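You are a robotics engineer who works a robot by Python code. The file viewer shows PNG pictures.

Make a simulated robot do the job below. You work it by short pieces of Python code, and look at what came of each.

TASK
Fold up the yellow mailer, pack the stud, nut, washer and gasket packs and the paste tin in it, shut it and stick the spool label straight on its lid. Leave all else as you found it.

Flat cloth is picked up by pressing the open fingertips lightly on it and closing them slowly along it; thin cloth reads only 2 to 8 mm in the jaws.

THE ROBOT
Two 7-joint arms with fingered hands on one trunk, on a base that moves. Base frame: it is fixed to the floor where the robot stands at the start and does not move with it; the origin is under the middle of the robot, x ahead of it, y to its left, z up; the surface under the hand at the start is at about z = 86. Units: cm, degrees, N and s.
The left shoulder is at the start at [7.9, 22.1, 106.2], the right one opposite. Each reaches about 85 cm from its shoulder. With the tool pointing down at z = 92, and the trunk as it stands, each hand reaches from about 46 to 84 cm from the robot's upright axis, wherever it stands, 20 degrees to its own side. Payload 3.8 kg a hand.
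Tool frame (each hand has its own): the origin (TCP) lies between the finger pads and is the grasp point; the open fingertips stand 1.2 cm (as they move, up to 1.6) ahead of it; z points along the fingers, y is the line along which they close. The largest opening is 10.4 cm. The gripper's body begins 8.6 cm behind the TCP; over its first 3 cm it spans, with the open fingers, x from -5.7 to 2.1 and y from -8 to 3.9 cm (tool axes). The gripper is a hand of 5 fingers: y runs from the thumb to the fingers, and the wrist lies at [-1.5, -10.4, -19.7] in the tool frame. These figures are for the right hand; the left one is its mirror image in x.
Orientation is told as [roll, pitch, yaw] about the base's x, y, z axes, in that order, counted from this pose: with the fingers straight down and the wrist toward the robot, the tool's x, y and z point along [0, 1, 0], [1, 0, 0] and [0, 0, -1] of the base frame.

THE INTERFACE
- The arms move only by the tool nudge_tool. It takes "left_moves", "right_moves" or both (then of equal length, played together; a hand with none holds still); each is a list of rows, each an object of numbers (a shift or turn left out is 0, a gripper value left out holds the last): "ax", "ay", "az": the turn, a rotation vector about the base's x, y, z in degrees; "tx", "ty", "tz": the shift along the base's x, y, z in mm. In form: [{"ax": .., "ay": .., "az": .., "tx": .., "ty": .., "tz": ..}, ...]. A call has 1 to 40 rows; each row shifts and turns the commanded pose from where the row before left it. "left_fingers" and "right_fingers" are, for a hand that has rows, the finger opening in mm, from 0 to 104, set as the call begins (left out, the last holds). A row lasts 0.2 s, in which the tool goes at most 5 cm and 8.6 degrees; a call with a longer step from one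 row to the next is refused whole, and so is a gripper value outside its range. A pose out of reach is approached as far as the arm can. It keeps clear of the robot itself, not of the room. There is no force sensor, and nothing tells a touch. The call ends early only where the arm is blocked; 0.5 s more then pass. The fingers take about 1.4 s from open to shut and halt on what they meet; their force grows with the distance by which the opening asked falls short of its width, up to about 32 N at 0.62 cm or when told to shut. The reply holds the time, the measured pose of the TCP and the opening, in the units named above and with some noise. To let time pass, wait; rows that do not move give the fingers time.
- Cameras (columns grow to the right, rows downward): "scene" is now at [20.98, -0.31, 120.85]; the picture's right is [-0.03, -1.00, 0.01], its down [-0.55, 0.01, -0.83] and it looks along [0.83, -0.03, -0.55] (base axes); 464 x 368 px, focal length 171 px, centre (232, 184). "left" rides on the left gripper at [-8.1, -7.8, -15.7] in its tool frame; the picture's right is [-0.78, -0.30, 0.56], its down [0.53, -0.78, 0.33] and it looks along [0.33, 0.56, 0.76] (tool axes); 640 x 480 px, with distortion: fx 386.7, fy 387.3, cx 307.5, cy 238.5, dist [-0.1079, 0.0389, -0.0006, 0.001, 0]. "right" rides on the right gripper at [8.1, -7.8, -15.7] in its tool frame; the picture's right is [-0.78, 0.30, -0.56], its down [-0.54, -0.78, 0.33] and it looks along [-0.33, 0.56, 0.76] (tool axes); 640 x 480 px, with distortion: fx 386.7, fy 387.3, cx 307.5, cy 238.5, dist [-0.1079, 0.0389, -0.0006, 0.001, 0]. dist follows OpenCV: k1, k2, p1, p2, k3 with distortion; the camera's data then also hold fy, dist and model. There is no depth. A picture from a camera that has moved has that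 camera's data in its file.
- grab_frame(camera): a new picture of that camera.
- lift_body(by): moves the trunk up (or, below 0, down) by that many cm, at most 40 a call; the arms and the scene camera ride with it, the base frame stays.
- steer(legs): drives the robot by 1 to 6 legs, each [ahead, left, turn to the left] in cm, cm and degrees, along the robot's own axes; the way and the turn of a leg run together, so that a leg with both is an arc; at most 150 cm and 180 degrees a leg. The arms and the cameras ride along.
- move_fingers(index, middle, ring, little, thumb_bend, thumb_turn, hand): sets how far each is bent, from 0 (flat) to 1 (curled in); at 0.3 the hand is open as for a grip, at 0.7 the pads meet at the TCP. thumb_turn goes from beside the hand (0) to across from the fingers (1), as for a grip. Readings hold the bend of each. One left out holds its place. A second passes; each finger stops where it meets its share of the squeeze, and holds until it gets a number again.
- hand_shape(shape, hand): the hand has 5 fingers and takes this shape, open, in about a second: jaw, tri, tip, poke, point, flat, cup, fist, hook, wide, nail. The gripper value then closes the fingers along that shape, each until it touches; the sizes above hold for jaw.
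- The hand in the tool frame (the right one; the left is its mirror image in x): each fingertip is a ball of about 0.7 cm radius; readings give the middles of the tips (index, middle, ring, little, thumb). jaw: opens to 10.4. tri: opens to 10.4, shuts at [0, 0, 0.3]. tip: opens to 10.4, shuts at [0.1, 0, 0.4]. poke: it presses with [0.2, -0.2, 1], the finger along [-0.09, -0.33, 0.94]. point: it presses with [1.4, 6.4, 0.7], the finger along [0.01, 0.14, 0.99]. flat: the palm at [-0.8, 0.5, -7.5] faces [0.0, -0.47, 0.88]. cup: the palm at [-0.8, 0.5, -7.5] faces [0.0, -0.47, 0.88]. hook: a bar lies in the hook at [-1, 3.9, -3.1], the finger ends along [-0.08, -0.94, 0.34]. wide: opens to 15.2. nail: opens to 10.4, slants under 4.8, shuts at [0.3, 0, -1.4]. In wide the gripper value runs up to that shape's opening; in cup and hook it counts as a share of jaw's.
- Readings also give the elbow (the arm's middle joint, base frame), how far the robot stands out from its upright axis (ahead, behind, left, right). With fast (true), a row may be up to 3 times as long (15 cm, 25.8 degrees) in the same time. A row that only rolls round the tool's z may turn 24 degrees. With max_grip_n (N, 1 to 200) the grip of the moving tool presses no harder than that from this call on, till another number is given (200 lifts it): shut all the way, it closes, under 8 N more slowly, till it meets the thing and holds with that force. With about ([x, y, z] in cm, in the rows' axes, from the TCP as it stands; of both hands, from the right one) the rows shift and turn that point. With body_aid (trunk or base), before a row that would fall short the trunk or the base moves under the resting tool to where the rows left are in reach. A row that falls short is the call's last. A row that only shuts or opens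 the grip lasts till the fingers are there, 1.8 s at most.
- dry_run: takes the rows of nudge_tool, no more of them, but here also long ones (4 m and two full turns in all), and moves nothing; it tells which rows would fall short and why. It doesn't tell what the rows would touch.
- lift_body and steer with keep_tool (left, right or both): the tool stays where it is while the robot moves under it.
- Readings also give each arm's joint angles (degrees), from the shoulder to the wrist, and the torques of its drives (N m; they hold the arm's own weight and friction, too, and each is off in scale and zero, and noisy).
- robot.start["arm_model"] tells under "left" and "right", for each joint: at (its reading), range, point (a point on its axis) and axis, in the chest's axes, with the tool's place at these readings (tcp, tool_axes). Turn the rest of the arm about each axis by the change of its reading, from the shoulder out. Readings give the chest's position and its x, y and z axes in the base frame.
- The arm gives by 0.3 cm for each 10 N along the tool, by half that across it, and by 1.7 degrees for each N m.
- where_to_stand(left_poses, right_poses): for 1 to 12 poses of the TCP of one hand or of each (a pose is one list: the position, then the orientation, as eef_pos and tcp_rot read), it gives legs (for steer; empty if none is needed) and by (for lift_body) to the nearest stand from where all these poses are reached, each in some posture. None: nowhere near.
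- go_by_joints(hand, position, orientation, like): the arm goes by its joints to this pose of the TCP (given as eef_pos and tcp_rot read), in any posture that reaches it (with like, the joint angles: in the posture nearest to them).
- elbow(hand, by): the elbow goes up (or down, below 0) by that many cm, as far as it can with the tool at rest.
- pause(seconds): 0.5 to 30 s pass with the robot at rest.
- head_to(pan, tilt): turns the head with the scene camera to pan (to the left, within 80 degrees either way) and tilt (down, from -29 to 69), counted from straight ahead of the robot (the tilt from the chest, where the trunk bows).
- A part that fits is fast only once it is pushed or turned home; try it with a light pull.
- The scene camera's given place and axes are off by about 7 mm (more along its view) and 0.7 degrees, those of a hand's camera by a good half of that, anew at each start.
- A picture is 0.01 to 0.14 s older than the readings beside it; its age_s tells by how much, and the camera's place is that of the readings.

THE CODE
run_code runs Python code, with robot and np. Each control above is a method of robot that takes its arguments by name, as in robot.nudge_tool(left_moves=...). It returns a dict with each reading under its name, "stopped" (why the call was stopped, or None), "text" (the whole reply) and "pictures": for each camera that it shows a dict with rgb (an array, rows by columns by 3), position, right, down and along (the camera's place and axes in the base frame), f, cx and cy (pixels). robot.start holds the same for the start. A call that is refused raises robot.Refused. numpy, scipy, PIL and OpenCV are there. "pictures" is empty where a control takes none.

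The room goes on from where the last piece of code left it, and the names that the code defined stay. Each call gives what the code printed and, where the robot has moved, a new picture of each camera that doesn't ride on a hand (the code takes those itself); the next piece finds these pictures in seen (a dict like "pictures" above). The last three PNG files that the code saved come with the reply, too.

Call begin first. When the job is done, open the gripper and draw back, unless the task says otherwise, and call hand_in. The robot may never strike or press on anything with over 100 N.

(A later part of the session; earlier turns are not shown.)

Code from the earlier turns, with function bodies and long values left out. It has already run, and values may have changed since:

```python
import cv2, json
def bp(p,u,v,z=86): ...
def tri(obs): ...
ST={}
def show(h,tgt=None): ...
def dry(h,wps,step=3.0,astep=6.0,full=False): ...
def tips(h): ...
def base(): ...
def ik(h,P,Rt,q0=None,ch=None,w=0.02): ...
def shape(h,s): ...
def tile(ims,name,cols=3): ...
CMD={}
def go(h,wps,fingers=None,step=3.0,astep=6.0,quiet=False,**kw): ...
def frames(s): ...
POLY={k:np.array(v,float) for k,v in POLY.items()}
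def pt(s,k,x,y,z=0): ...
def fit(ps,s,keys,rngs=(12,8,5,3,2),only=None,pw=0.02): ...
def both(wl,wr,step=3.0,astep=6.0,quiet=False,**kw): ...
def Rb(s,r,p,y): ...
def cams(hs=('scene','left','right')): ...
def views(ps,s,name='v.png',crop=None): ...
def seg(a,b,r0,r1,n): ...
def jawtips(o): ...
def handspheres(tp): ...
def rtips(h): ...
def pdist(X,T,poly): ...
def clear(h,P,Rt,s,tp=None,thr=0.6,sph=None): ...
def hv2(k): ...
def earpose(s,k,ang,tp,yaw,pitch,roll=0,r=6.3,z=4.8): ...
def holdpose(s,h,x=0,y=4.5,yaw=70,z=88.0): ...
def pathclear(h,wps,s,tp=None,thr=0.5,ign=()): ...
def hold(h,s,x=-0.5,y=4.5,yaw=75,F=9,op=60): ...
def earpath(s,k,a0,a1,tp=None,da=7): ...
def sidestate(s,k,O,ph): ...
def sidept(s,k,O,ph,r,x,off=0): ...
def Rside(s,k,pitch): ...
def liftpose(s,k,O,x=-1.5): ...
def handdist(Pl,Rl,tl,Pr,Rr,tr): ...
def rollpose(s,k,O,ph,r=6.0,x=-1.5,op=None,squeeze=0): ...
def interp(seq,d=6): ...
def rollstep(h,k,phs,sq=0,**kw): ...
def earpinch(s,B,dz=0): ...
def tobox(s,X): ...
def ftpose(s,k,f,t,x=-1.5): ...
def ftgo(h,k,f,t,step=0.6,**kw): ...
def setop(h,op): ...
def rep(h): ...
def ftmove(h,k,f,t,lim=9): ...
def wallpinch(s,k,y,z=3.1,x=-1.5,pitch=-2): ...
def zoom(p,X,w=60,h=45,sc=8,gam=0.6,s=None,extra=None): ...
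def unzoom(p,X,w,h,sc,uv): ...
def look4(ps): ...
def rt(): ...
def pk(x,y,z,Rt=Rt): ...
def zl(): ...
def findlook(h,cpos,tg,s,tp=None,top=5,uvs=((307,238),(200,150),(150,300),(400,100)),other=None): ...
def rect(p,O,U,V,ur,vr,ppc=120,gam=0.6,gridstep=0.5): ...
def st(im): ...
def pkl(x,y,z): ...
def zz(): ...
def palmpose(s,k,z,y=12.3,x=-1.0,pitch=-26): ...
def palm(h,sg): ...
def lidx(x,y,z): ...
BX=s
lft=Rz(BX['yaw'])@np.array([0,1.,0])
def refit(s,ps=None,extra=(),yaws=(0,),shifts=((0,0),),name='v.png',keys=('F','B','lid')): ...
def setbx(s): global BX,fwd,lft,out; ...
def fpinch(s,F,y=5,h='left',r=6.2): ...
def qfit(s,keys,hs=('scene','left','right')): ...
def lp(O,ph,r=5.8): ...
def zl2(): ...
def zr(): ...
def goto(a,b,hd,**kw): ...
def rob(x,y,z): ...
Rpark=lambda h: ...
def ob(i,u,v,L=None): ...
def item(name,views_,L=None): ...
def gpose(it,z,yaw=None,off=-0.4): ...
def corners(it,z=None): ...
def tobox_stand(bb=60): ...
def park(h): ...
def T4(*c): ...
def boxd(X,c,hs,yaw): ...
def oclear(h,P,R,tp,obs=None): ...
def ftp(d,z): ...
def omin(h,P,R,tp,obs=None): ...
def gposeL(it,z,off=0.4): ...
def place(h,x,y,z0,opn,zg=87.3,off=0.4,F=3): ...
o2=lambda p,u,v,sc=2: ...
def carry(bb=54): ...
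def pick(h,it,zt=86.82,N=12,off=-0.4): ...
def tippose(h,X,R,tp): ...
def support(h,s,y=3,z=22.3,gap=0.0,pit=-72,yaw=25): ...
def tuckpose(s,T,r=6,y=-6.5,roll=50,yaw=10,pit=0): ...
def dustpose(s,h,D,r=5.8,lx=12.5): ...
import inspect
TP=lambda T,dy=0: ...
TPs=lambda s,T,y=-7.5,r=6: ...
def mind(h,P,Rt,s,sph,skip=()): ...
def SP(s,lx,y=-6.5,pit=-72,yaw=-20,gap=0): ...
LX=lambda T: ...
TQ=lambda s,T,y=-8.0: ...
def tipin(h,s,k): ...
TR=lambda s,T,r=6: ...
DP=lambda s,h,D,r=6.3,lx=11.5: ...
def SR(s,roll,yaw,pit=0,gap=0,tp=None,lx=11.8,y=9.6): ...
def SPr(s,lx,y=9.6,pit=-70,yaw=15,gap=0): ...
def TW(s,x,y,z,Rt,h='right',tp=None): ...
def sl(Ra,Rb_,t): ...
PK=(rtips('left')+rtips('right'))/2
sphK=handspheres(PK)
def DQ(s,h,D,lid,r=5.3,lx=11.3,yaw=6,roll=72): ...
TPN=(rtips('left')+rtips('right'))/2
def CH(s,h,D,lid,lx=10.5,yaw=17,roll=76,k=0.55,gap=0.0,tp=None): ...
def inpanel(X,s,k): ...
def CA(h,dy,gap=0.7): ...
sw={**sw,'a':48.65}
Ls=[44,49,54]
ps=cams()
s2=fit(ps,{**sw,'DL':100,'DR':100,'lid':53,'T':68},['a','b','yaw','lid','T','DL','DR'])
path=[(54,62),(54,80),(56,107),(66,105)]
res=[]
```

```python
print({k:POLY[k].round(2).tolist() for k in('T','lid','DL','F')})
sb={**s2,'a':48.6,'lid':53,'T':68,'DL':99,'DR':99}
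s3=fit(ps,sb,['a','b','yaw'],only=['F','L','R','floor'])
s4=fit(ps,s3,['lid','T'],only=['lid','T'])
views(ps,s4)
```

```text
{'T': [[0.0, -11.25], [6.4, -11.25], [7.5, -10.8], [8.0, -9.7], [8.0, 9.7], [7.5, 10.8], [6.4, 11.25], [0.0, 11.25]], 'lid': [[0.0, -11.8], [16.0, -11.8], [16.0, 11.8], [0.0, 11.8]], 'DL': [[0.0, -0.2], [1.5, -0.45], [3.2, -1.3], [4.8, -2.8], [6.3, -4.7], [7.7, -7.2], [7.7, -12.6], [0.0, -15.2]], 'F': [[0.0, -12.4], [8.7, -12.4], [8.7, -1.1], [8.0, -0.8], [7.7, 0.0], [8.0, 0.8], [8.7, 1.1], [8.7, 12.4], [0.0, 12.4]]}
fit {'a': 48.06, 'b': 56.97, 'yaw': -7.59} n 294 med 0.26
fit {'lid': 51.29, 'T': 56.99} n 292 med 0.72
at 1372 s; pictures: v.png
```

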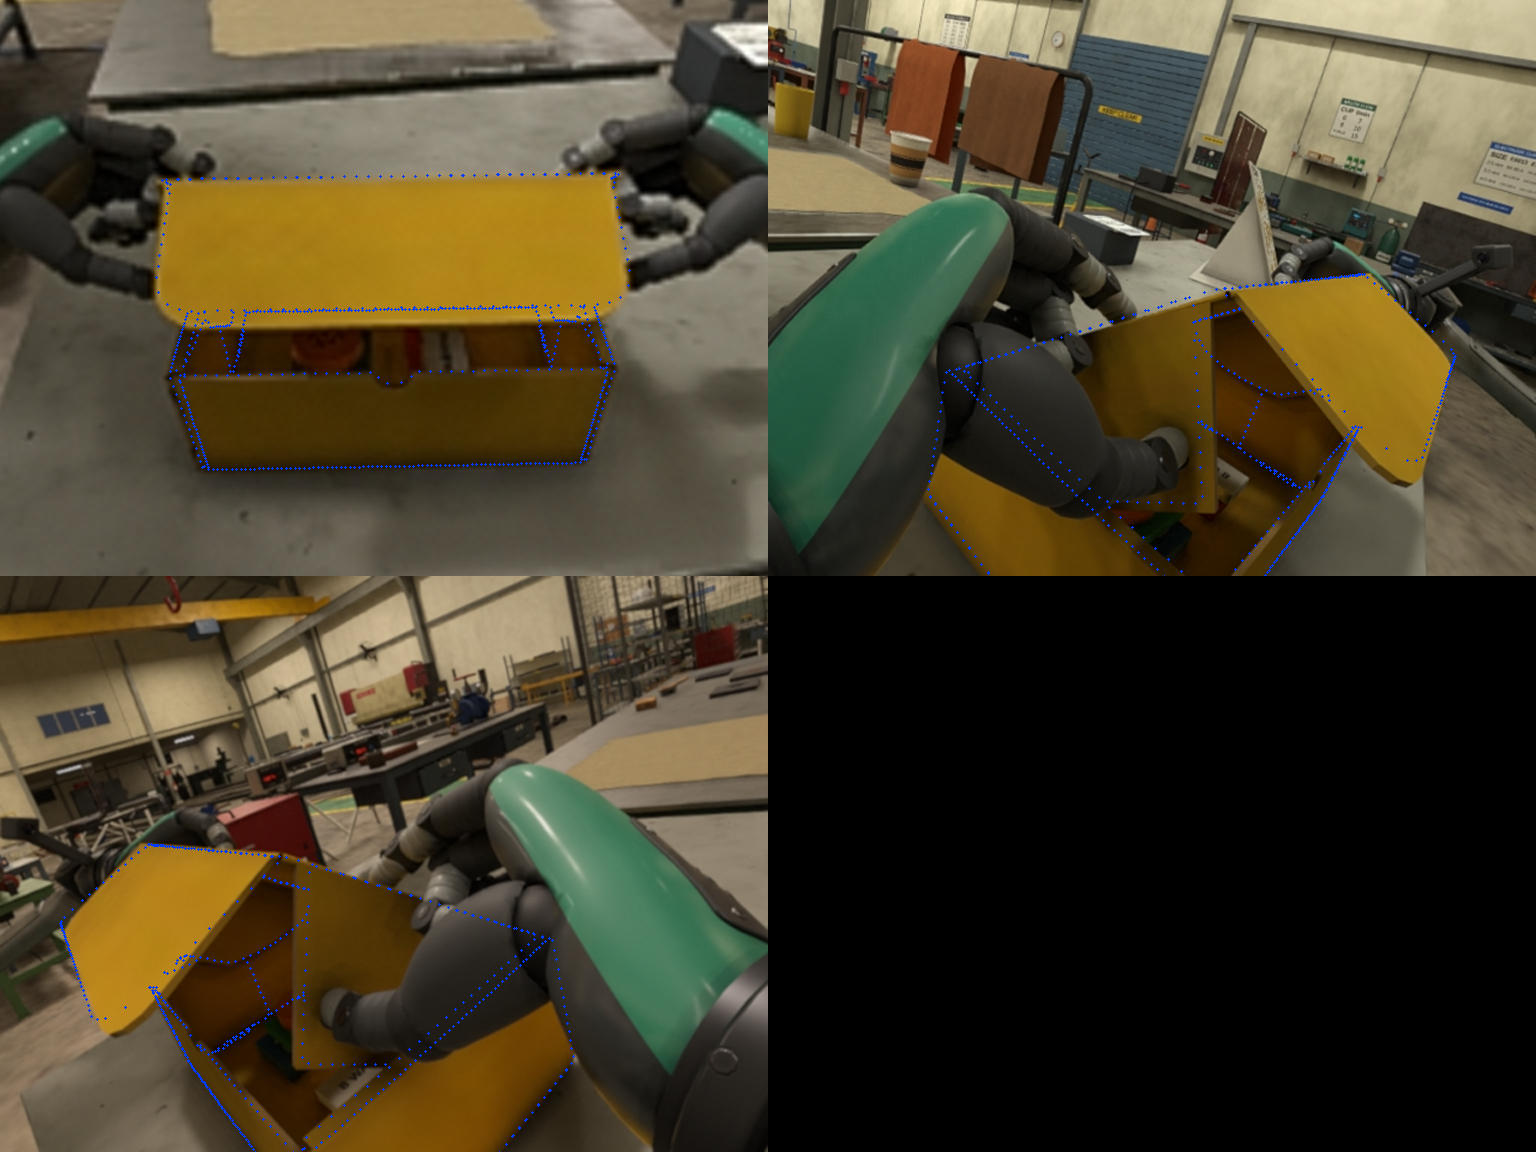

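```python
def crop(p,u0,v0,u1,v1,sc=4,gam=0.6,grid=20):
    im=cv2.resize(p['rgb'][v0:v1,u0:u1],None,fx=sc,fy=sc,interpolation=cv2.INTER_CUBIC);im=(255*(im/255.)**gam).astype(np.uint8).copy()
    for u in range(-(-u0//grid)*grid,u1,grid):
        cv2.putText(im,str(u),(int((u-u0+.5)*sc),12),0,0.45,(0,0,255),1)
        for v in range(-(-v0//grid)*grid,v1,grid): cv2.circle(im,(int((u-u0+.5)*sc),int((v-v0+.5)*sc)),1,(0,0,255),-1)
    for v in range(-(-v0//grid)*grid,v1,grid): cv2.putText(im,str(v),(0,int((v-v0+.5)*sc)),0,0.45,(0,0,255),1)
    return im
tile([crop(ps[1],340,210,600,480,3),crop(ps[2],30,210,290,480,3)],'c.png',2)
for k in('F',):
    for sF in(90,95,100):
        s3=fit(ps,{**sb,'F':sF,'a':48.3},['a','b','yaw','F'],only=['F','L','R','floor','Lr','Rr'])
views(ps,s3)
```

```text
fit {'a': 48.07, 'b': 56.99, 'yaw': -7.63, 'F': 89.12} n 316 med 0.26
fit {'a': 48.07, 'b': 56.98, 'yaw': -7.62, 'F': 89.12} n 316 med 0.26
fit {'a': 48.07, 'b': 57.0, 'yaw': -7.64, 'F': 103.8} n 272 med 0.25
at 1372 s; pictures: c.png, v.png
```

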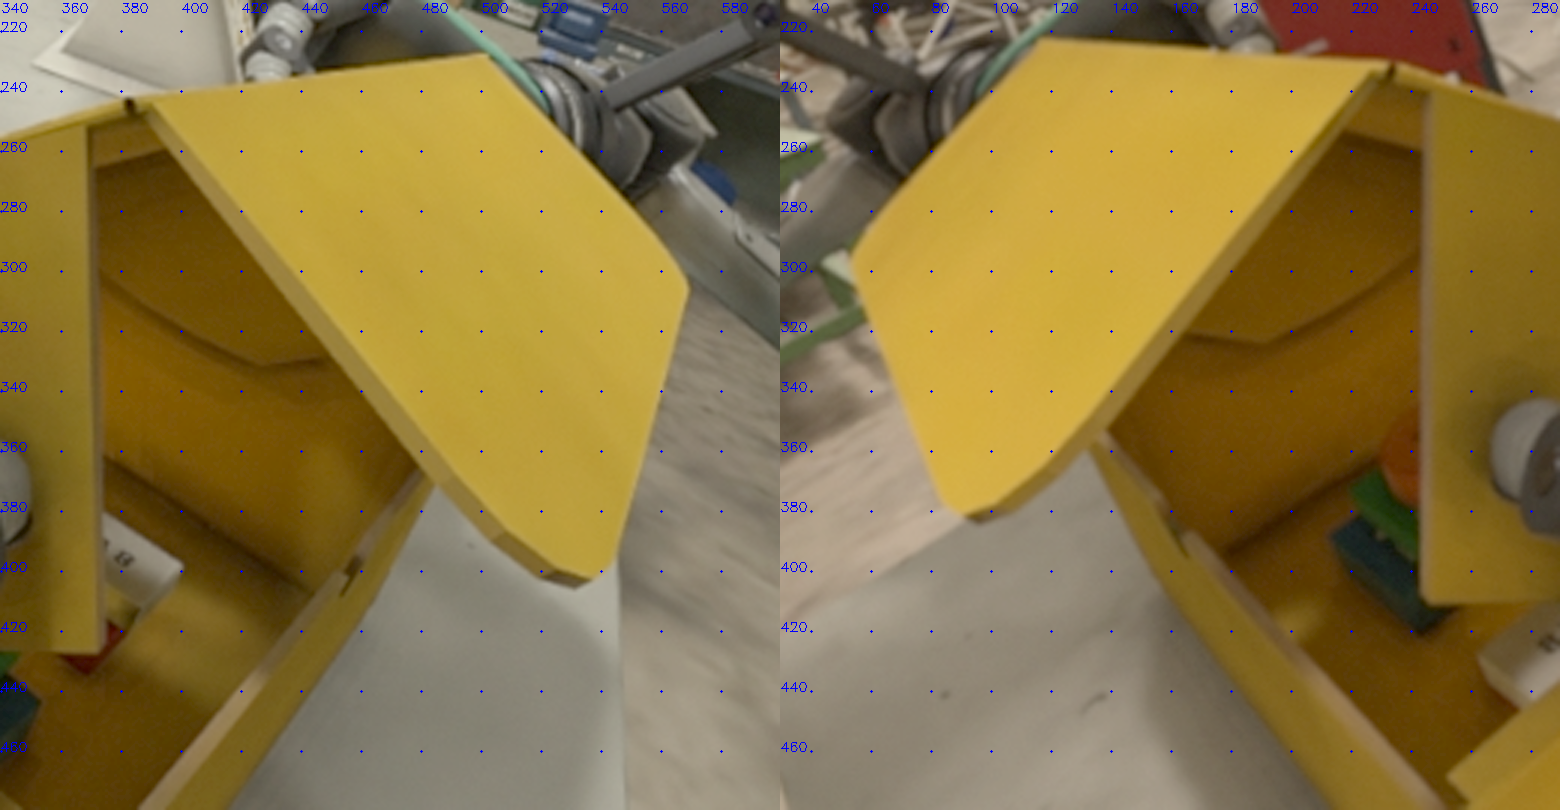

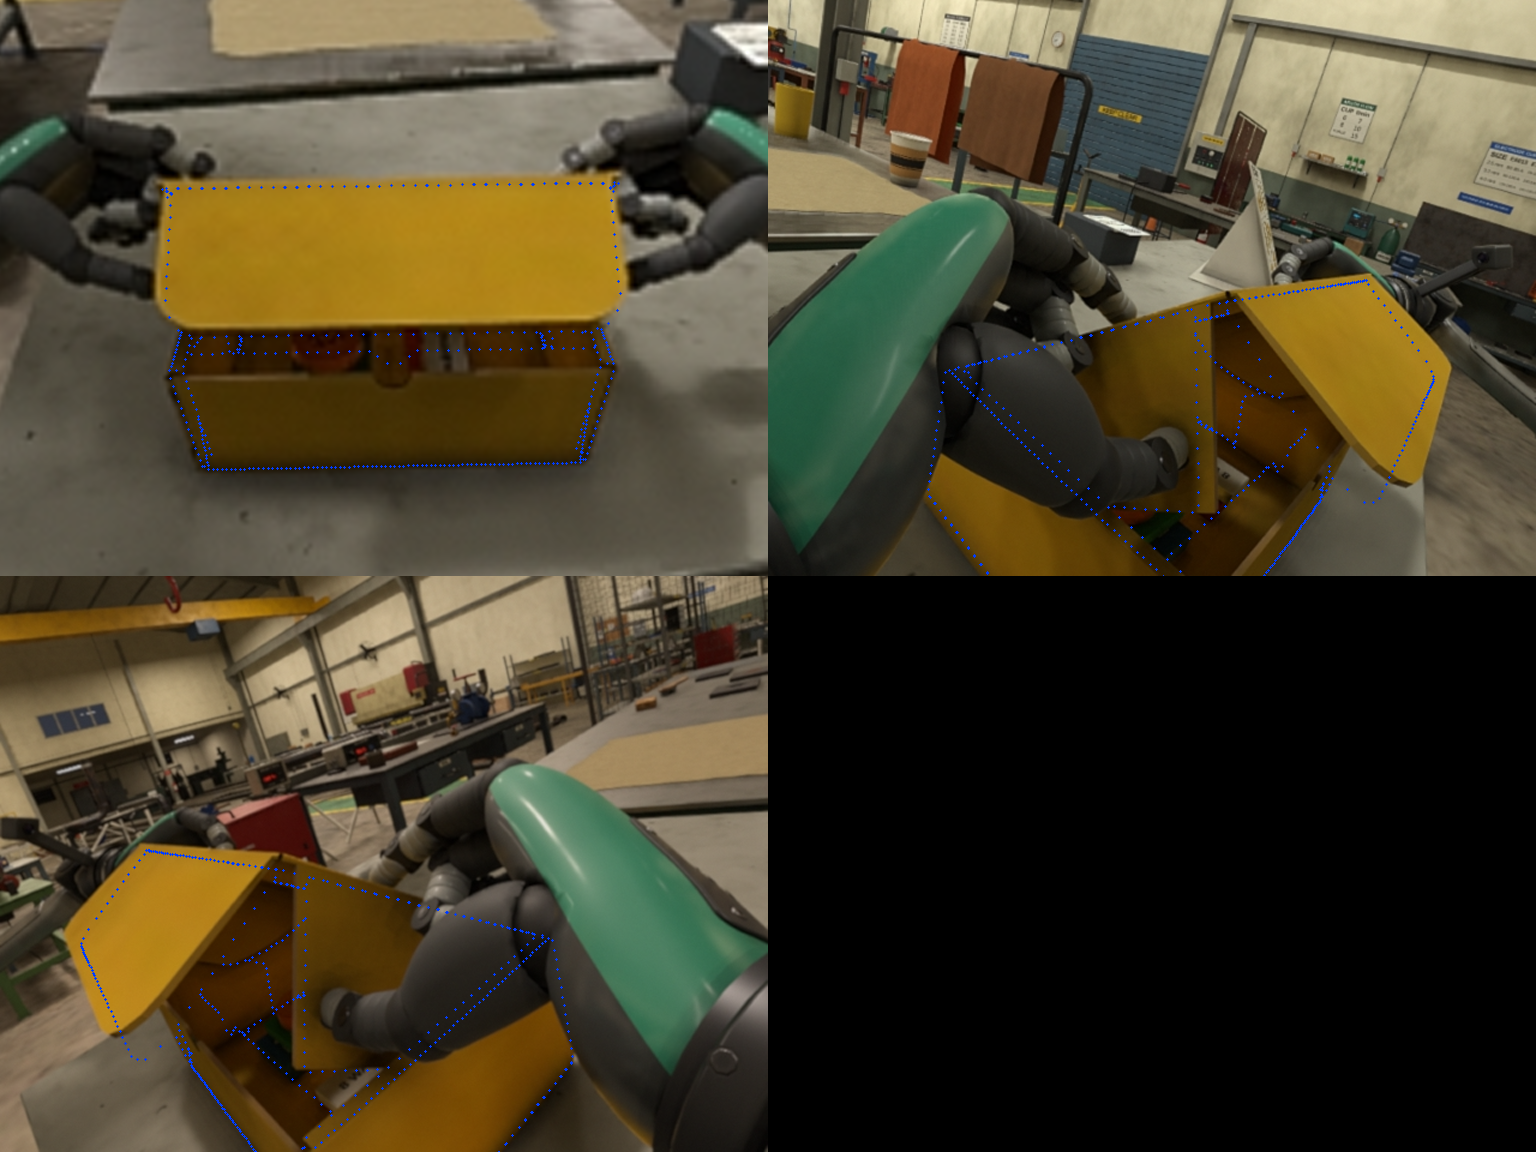

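```python
sb={**s2,'a':48.07,'b':56.98,'yaw':-7.5}
for nm,a,b in(('notchL',(453,401),(159,378)),('notchR',(458,393),(167,388)),('creaseL',(391,244),(116,223)),('creaseR',(501,228),(227,234)),('tipL',(543,399),(53,297)),('tipR',(569,306),(86,379))):
    X,e=tri([(ps[1],*a),(ps[2],*b)]);print(nm,np.round(tobox(sb,X),2),np.round(e,2))
for p,uvs in((ps[1],[(391,479),(480,369),(420,443)]),(ps[2],[(246,479),(136,355),(200,426)])):
    for u,v in uvs: print(p['name'],np.round(tobox(sb,bp(p,u,v,86.12+8.7)),2))
for p,uvs in((ps[1],[(416,479),(484,372)]),(ps[2],[(214,479),(133,362)])):
    for u,v in uvs: print('bottom',p['name'],np.round(tobox(sb,bp(p,u,v,86.02)),2))
print([np.round(tobox(sb,p['position']),1) for p in ps])
```

```text
notchL [-8.28  0.97  8.59] [0.11 0.11]
notchR [-8.22 -0.62  8.43] [0.07 0.07]
creaseL [-4.75 11.27 18.81] [0.08 0.08]
creaseR [ -4.56 -11.28  18.78] [0.01 0.01]
tipL [-11.89   9.48  15.44] [0.08 0.08]
tipR [-11.78  -9.13  15.34] [0.09 0.09]
left [-8.52 10.37  8.7 ]
left [-8.47 -5.37  8.7 ]
left [-8.48  6.89  8.7 ]
right [ -8.25 -12.13   8.7 ]
right [-8.39  6.62  8.7 ]
right [-8.21 -6.84  8.7 ]
bottom left [-8.43 -1.16 -0.1 ]
bottom left [ -7.59 -25.22  -0.1 ]
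bottom right [-8.21 -0.83 -0.1 ]
bottom right [-7.6  26.45 -0.1 ]
[array([-36.8,   0.4,  35.9]), array([-10.7,  25.4,  22.2]), array([-10.9, -26.1,  22.1])]
at 1372 s; pictures: none, as the robot has not moved
```

```python
src=inspect.getsource(frames).replace("(16.0,0),0,g('T')","(16.25,0),0,g('T')")
exec(src);POLY['lid']=np.array([[0,-11.8],[16.25,-11.8],[16.25,11.8],[0,11.8]])
sb={**sb,'lid':51.8,'T':63.5,'DL':97,'DR':97,'B':90,'F':90};setbx(sb)
print(tobox(sb,pt(sb,'T',0,0)).round(2),tobox(sb,pt(sb,'T',8,0)).round(2))
PT=np.array([[1.35,6.2,0.1],[-0.9,-0.7,-5.7],[-2.5,-1,-6.4],[-3.7,-1,-6.7],[1.8,3.0,-2.7]]);sphT=handspheres(PT)
path=[(52,64),(52,85),(54,108),(61,107)]
res=[]
for nm,tp,sph in(('poke',PK,sphK),('point',PT,sphT)):
 for roll in(0,-20,-40):
  for pit in(-5,-20,-35,-50):
    for yaw in(10,-15,-40):
        Rt=Rb(sb,roll,pit,yaw);cm=9;Ps=[]
        for l,T in path:
            s={**sb,'lid':l,'T':T,'DL':92};P,_=tippose('left',pt(s,'T',6.3,0,-0.83),Rt,tp);Ps.append(P)
            o=mind('left',P,Rt,s,sph,skip={('T','tip0')});cm=min(cm,min(o.values()))
        if cm<0.15: continue
        q=np.array([70,55,-55,125,100,-60,0.]);em=0;q4=0
        for P in Ps: q,e=ik('left',P,Rt,q);em=max(em,e);q4=max(q4,q[3])
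        if em<0.1 and q4<141: print(nm,roll,pit,yaw,round(cm,2),round(q4),q.round().astype(int),handdist(Ps[-1],Rt,tp,*CMD['right'],TPN))
```

```text
[-4.42  0.   18.65] [-11.65   0.    15.23]
poke 0 -35 10 0.19 133 [ 131   11 -114  130   45 -104  130] f0-tip4 10.7
poke 0 -50 10 0.4 134 [ 19   1 -57 129 -68 -81  46] f0-tip4 10.8
point 0 -5 10 0.23 130 [ 131   22 -102  130   74  -91  118] f0-tip4 10.9
point 0 -5 -15 0.2 139 [115  42 -92 138  61 -83  86] f0-tip4 10.9
point 0 -5 -40 0.16 137 [ 97  55 -76 136  67 -68  45] f0-tip4 10.9
point 0 -20 10 0.44 136 [ 134   13 -110  134   62  -98  132] tip0-tip4 10.9
point 0 -35 10 0.61 139 [  9  -5 -59 135 -66 -88  38] tip0-tip4 10.9
point 0 -50 10 0.75 137 [  6   5 -60 131 -79 -75  54] tip0-tip4 10.9
at 1372 s; pictures: none, as the robot has not moved
```

```python
nrm=-frames(BX)['lid'][:3,2];print(nrm.round(2))
P0,Rl=CMD['left']
w=[(P0+nrm*0.7+lft*1.5,Rl),(P0+nrm*1.5+lft*7,Rl),(P0+nrm*2+lft*10+[0,0,4],Rl)]
go('left',w,step=1.2)
shape('left','point')
goto(*(base()[0]-6*np.array([np.cos(np.radians(-8.9)),np.sin(np.radians(-8.9))])),base()[1],keep_tool='right')
show('right');print(rtips('left').round(2))
ps=cams();s2=fit(ps,{**BX,'DL':91},['a','b','yaw','lid','T']);views(ps,s2)
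print(inpanel(tips('right')[0],s2,'lid'),inpanel(tips('right')[4],s2,'DR'))
```

```text
[ 0.61 -0.08  0.79]
left [ 50.28  78.15 105.91] [-66.3 -28.4 -26.6] err [-0.13  0.22  0.12] open 4.74 q [ 36  55  -8  97 134 -57 -10]
base (array([-11.1,  66.6]), -9.0)
right [ 45.02  46.27 100.1 ] [ 66.6 -28.2  12.2]  open 4.88 q [ 47  36 -20  86 121 -57 -13]
[[ 1.41  6.32 -0.02]
 [-0.89 -0.72 -5.83]
 [-2.49 -1.03 -6.13]
 [-3.62 -0.91 -6.74]
 [ 1.67  3.07 -2.68]]
fit {'a': 48.17, 'b': 57.35, 'yaw': -6.78, 'lid': 52.32, 'T': 60.93} n 828 med 0.45
[ 10.11 -10.11  -0.61] [ 4.86 12.45 -0.96]
at 1381 s; pictures: scene, v.png
```

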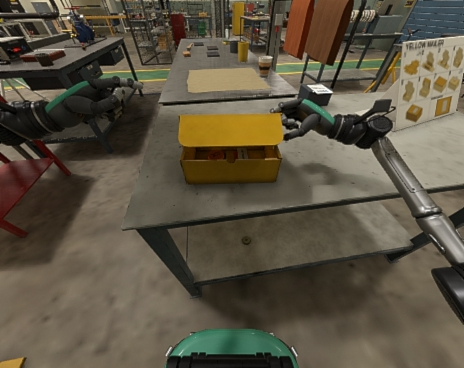

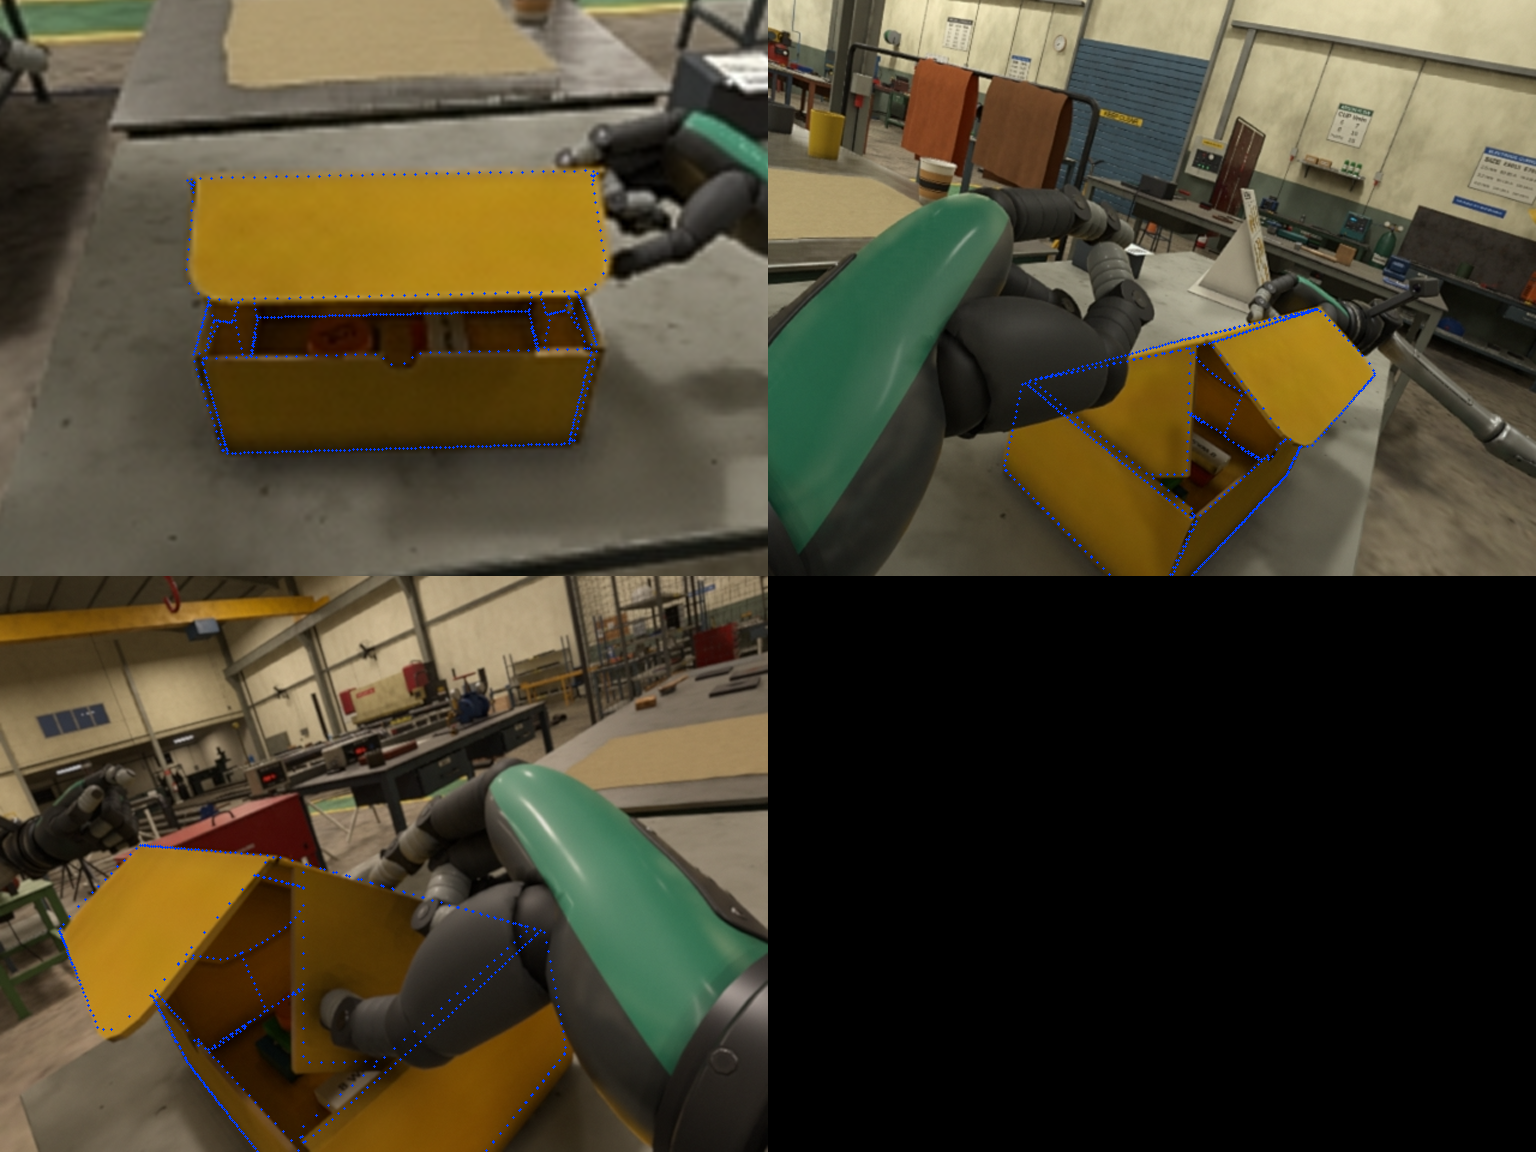

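```python
sb={**s2,'lid':52,'T':63};setbx(sb);PT=rtips('left').copy();sphT=handspheres(PT)
for roll,pit,yaw in((0,-20,-15),(0,-25,-30),(0,-35,-30),(-20,-25,-30),(-20,-35,-20),(0,-35,-15)):
    Rt=Rb(sb,roll,pit,yaw);cm=9;q=np.array([70,55,-55,125,100,-60,0.]);o_=[]
    for l,T in path:
        s={**sb,'lid':l,'T':T,'DL':92};P,_=tippose('left',pt(s,'T',6.3,0,-0.83),Rt,PT)
        o=mind('left',P,Rt,s,sphT,skip={('T','tip0')});cm=min(cm,min(o.values()));q,e=ik('left',P,Rt,q);o_.append((q.round().astype(int).tolist(),round(e,2)))
    print(roll,pit,yaw,round(cm,2),o_[0],o_[-1])
```

```text
0 -20 -15 0.37 ([112, 44, -87, 140, 46, -85, 86], np.float64(0.0)) ([96, 44, -87, 137, 31, -83, 82], np.float64(0.0))
0 -25 -30 0.39 ([87, 56, -68, 143, 40, -69, 62], np.float64(0.0)) ([71, 55, -65, 138, 27, -63, 58], np.float64(0.0))
0 -35 -30 0.49 ([103, 59, -92, 143, 22, -57, 79], np.float64(1.6)) ([49, 53, -54, 140, 9, -56, 56], np.float64(0.0))
-20 -25 -30 0.2 ([64, 62, -48, 138, 55, -48, 51], np.float64(0.0)) ([54, 59, -49, 132, 48, -42, 46], np.float64(0.0))
-20 -35 -20 0.38 ([89, 65, -84, 143, 17, -46, 89], np.float64(1.11)) ([35, 51, -42, 138, 14, -45, 60], np.float64(0.0))
0 -35 -15 0.55 ([110, 42, -98, 143, 21, -86, 95], np.float64(1.47)) ([40, 34, -53, 140, -10, -79, 54], np.float64(0.0))
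at 1381 s; pictures: none, as the robot has not moved
```

```python
Rk=Rb(sb,-14,-24,-28)
def TK(s,lid,T,r=6.3,y=0,gap=0): return tippose('left',pt({**s,'lid':lid,'T':T},'T',r,y,-0.83-gap),Rk,PT)
P1,_=TK(sb,52,63,gap=1.5)
w=[(np.array([44,76,111.]),sl(CMD['left'][1],Rk,0.5)),(P1+[1,3,6],Rk),(P1,Rk)]
print(pathclear('left',w,sb,thr=0.8),dry('left',w+[TK(sb,*x) for x in path]))
go('left',w);print(ST['left_elbow'])
ps=cams();s2=fit(ps,BX,['a','b','yaw','lid','T']);views(ps,s2)
print(inpanel(tips('left')[0],s2,'T'),inpanel(tips('right')[0],s2,'lid'))
```

```text
True every row is in reach
left [ 33.34  62.76 101.04] [-14.  -23.9 -34.8] err [ 0.09 -0.24 -0.23] open 0.0 q [ 66  56 -46 141  50 -63  55]
[59.19, 91.59, 101.26]
fit {'a': 48.02, 'b': 57.1, 'yaw': -7.14, 'lid': 52.06, 'T': 62.76} n 662 med 0.49
[ 6.18 -0.03 -2.  ] [ 9.98 -9.95 -0.76]
at 1384 s; pictures: scene, v.png
```

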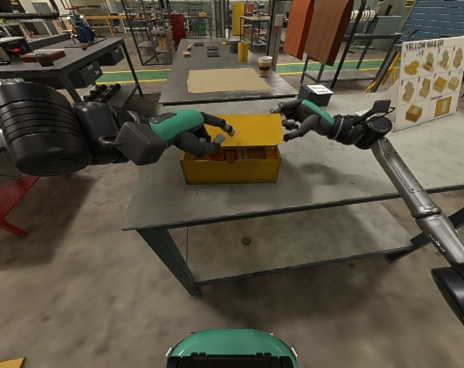

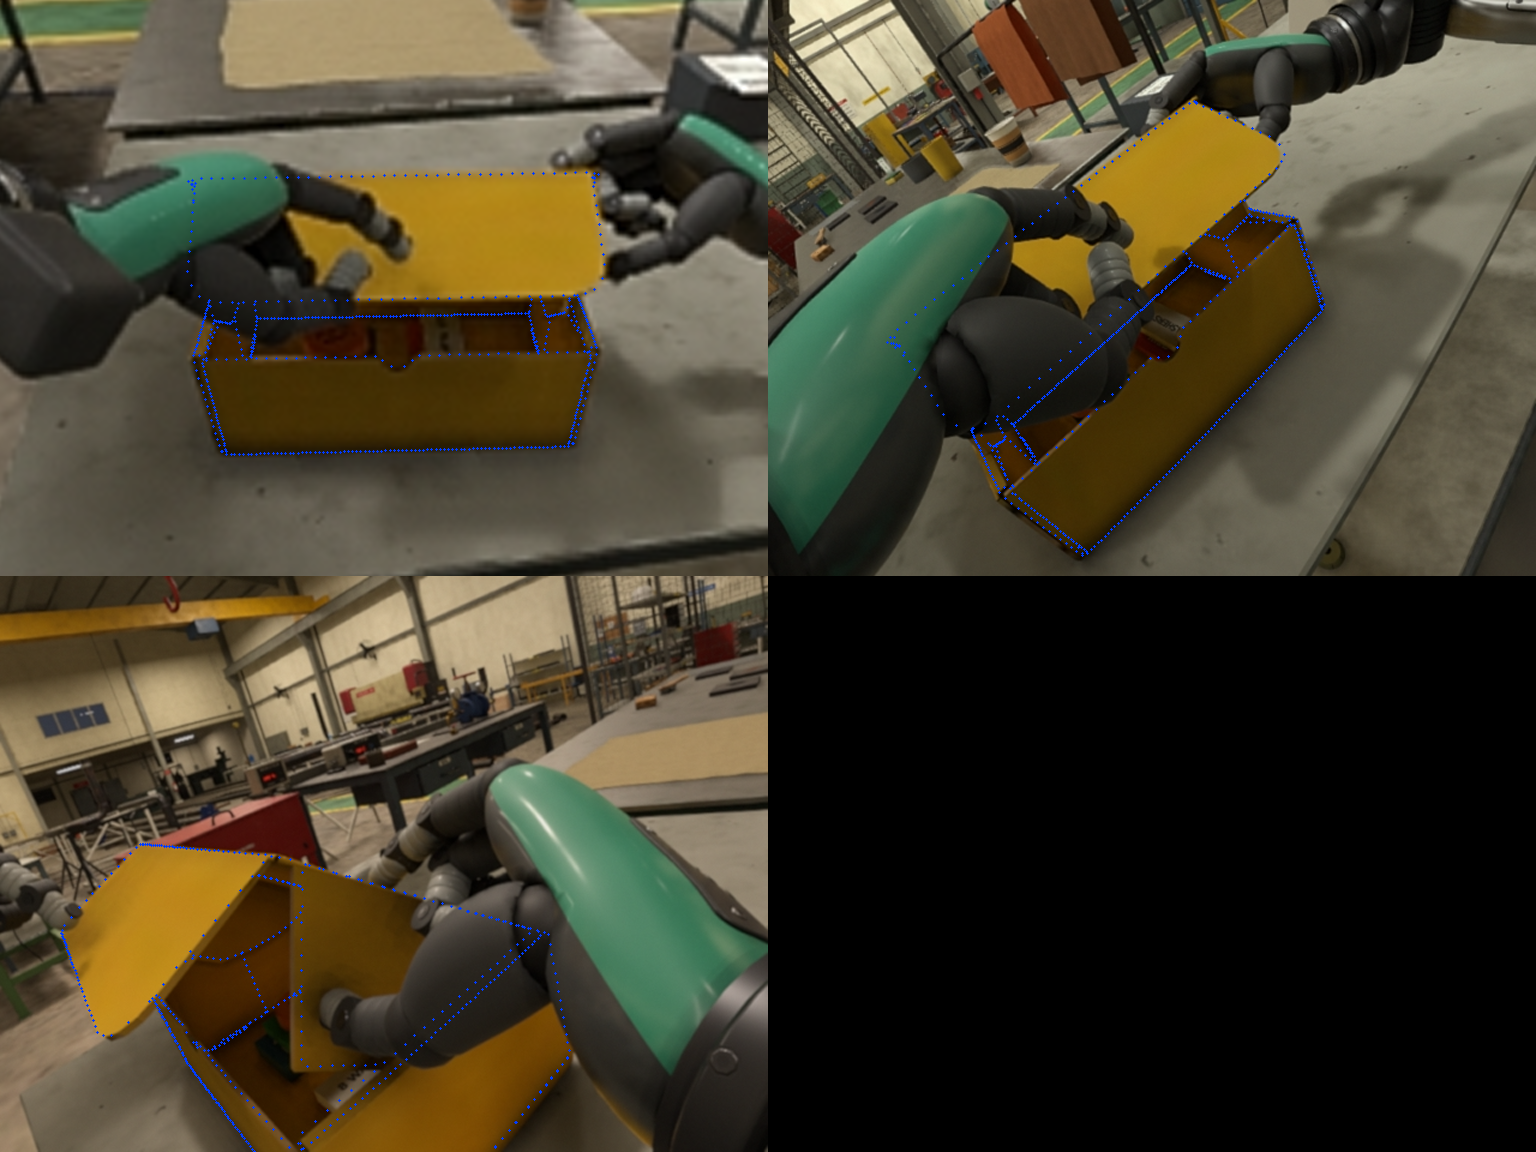

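```python
sb=dict(s2)
go('left',[TK(sb,52,T) for T in(60,70,80,90,97,103)],step=0.6)
ps=cams();s2=fit(ps,{**sb,'T':101},['a','b','yaw','lid','T']);views(ps,s2)
print(inpanel(tips('left')[0],s2,'T'),inpanel(tips('right')[0],s2,'lid'),'tuck tip',tobox(s2,pt(s2,'T',8,0)).round(2))
```

```text
left [36.22 62.41 96.43] [-14.  -24.2 -35. ] err [-0.15  0.   -0.04] open 9.61 q [ 60  55 -49 136  43 -56  51]
fit {'a': 48.43, 'b': 57.01, 'yaw': -7.88, 'lid': 53.96, 'T': 96.66} n 610 med 0.48
[ 6.24  0.07 -0.78] [10.24 -9.83 -0.82] tuck tip [-8.71  0.   11.19]
at 1387 s; pictures: scene, v.png
```

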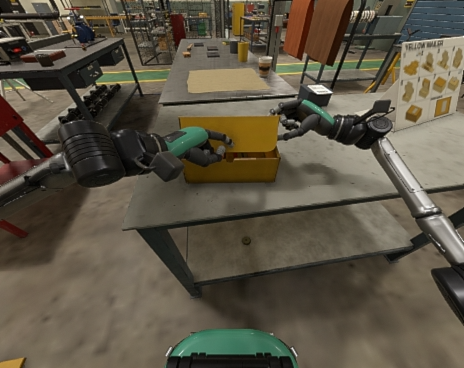

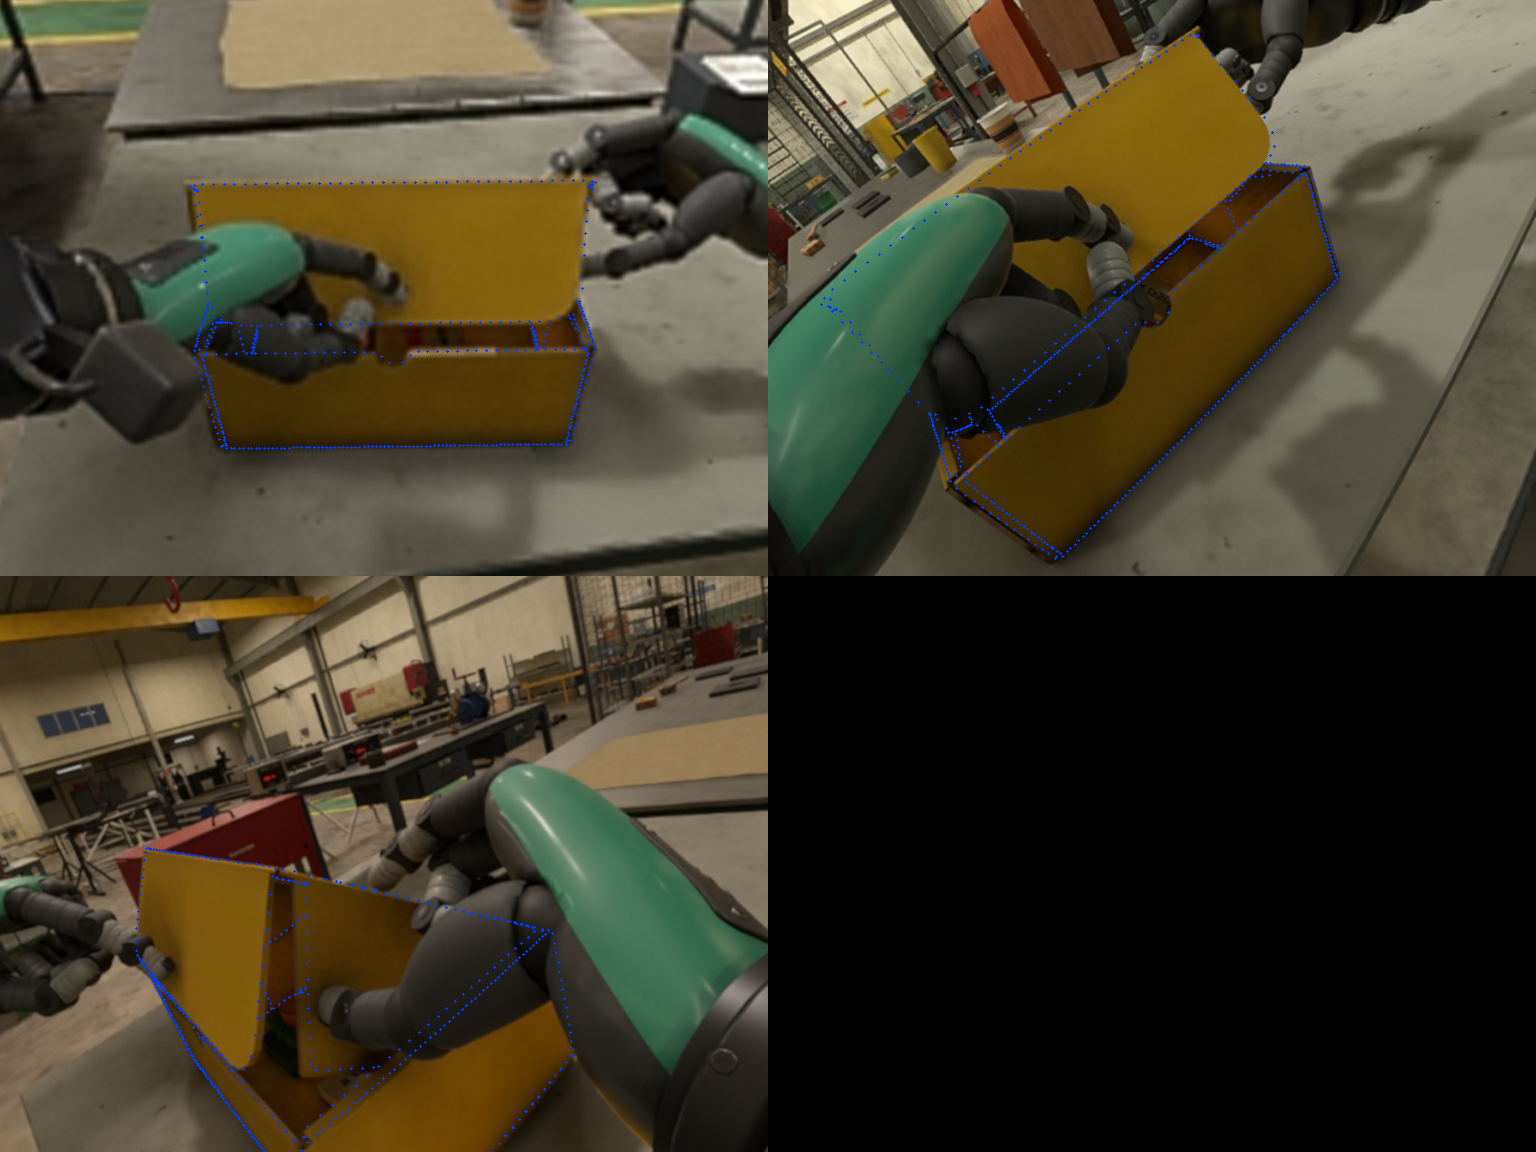

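```python
sb=dict(s2)
def dtip(h,X):  # move so that the index tip shifts by X-current
    return (CMD[h][0]+X-tips(h)[0],CMD[h][1])
X0=pt(sb,'T',6.24,0.07,-0.78)
go('left',[(CMD['left'][0]+pt({**sb,'T':T},'T',6.24,0.07,-0.78)-X0,Rk) for T in(103,109)],step=0.5)
ps=cams();s2=fit(ps,{**sb,'T':106},['a','b','yaw','lid','T']);views(ps,s2)
print(inpanel(tips('left')[0],s2,'T'),inpanel(tips('right')[0],s2,'lid'),'tuck tip',tobox(s2,pt(s2,'T',8,0)).round(2))
```

```text
left [37.47 62.17 95.82] [-13.9 -24.3 -35.1] err [-0.05 -0.08  0.04] open 9.61 q [ 60  54 -50 133  43 -54  50]
fit {'a': 48.43, 'b': 56.95, 'yaw': -7.84, 'lid': 54.05, 'T': 108.45} n 607 med 0.45
[ 6.03 -0.08 -0.69] [10.26 -9.76 -0.82] tuck tip [-7.21  0.   10.51]
at 1388 s; pictures: scene, v.png
```

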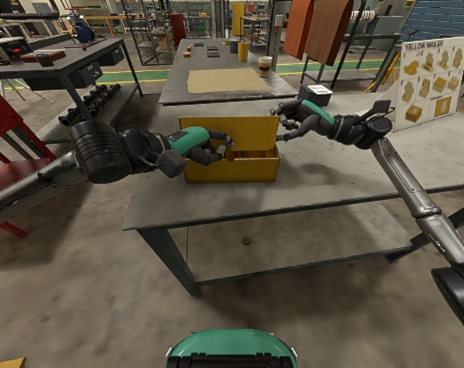

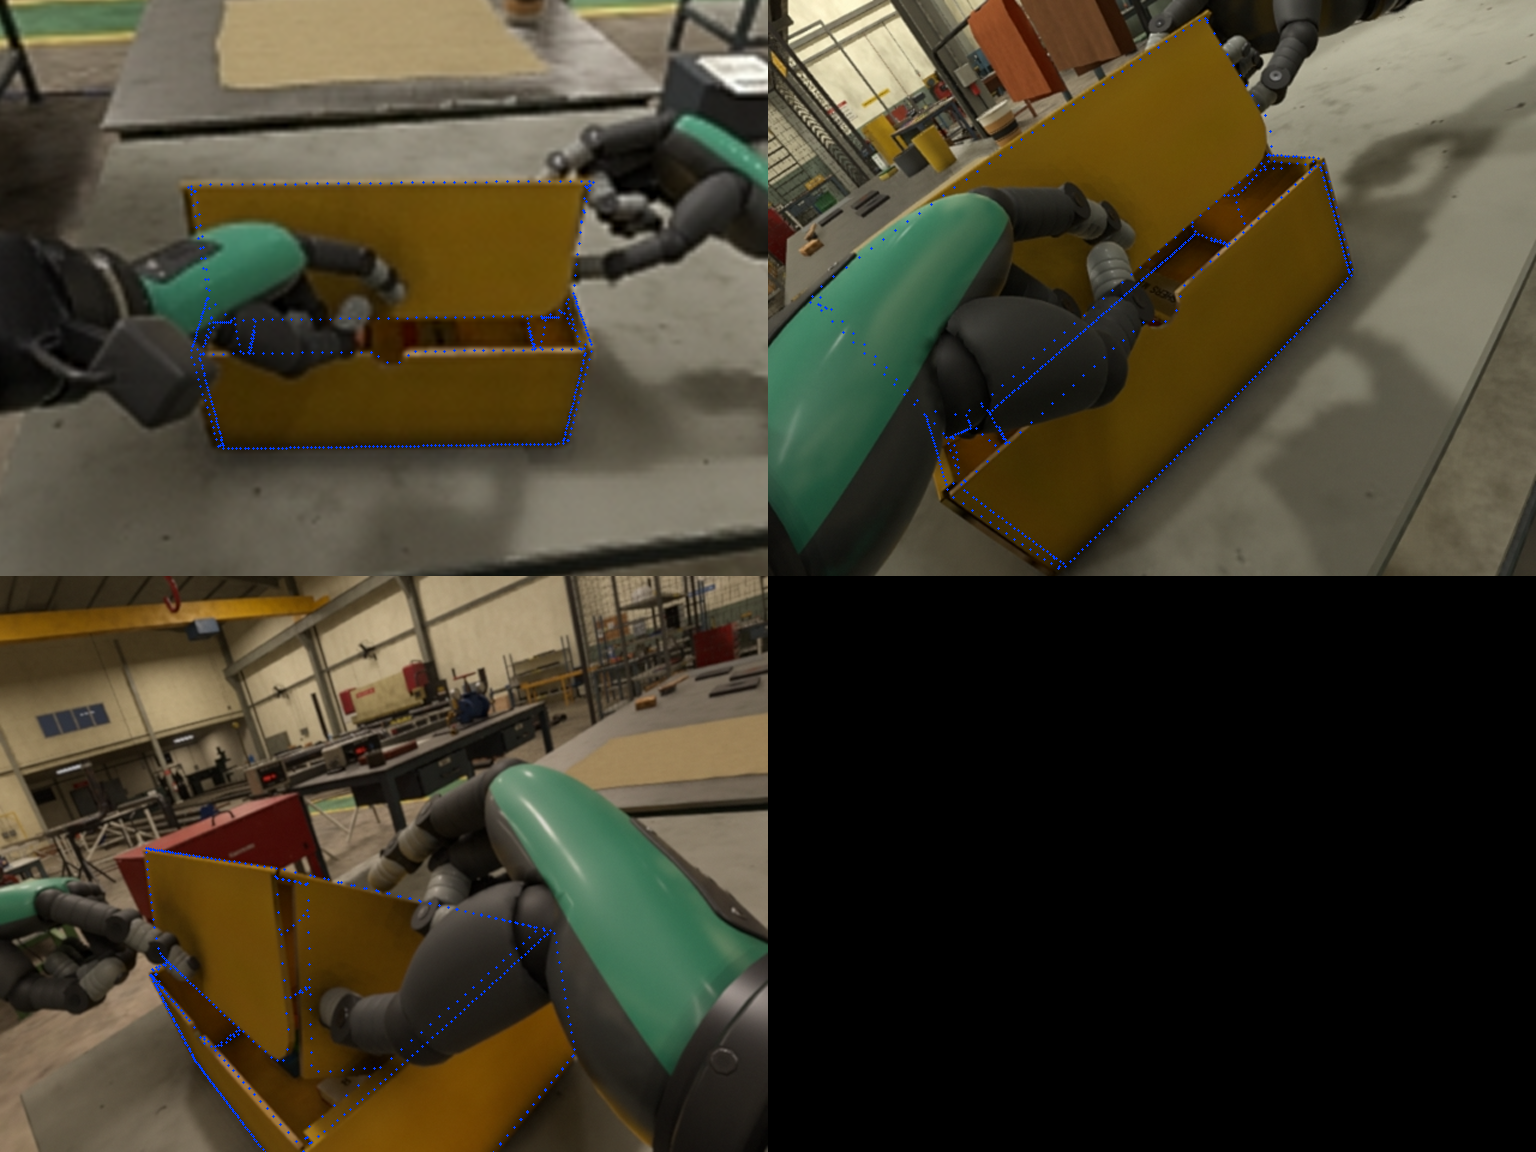

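```python
sb=dict(s2)
Xl=pt(sb,'T',6.03,-0.08,-0.69);Xr=pt(sb,'lid',10.26,-9.76,-0.82);Rr=CMD['right'][1]
seq=[(57,108),(60,107),(64,106)]
wl=[(CMD['left'][0]+pt({**sb,'lid':l,'T':T},'T',6.03,-0.08,-0.69)-Xl,Rk) for l,T in seq]
wr=[(CMD['right'][0]+pt({**sb,'lid':l},'lid',10.26,-9.76,-0.82)-Xr,Rr) for l,T in seq]
for (l,T),a,b in zip(seq,wl,wr):
    s={**sb,'lid':l,'T':T};print(tobox(s,pt(s,'T',8,0)).round(2),clear('left',*a,s,PT,thr=0.7),'||',clear('right',*b,s,TPN,thr=0.7))
both(wl,wr,step=0.4)
ps=cams();s2=fit(ps,{**sb,'T':106,'lid':64},['a','b','yaw','lid','T']);views(ps,s2);views(ps,s2,'v2.png',crop='raw')
print(inpanel(tips('left')[0],s2,'T'),inpanel(tips('right')[0],s2,'lid'),'tuck tip',tobox(s2,pt(s2,'T',8,0)).round(2))
```

```text
[-7.35  0.    9.72] T:tip0 -0.3,f0 0.0 || lid:tip0 0.1 | DR:tip4 -0.4,th 0.6
[-7.52 -0.    8.93] T:tip0 -0.3,f0 -0.0 || lid:tip0 0.0 | DR:tip4 -0.4,th 0.5
[-7.64 -0.    7.85] T:tip0 -0.3,f0 -0.0 || lid:tip0 0.0 | T:tip4 0.7 | DR:tip4 -0.4,th 0.5
left [36.75 62.32 92.93] [-14.  -24.  -35.1] err [-0.08 -0.02 -0.16] open 9.61 q [ 55  55 -51 134  38 -52  51]
right [43.98 46.42 98.81] [ 66.6 -28.2  12.2] err [-0.02  0.    0.16] open 4.92 q [ 43  37 -19  88 121 -56 -14]
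fit {'a': 48.51, 'b': 57.01, 'yaw': -7.63, 'lid': 61.2, 'T': 101.11} n 652 med 0.49
[7.16 0.03 0.03] [10.39 -9.71 -0.58] tuck tip [-8.32 -0.    8.81]
at 1391 s; pictures: scene, v.png, v2.png
```

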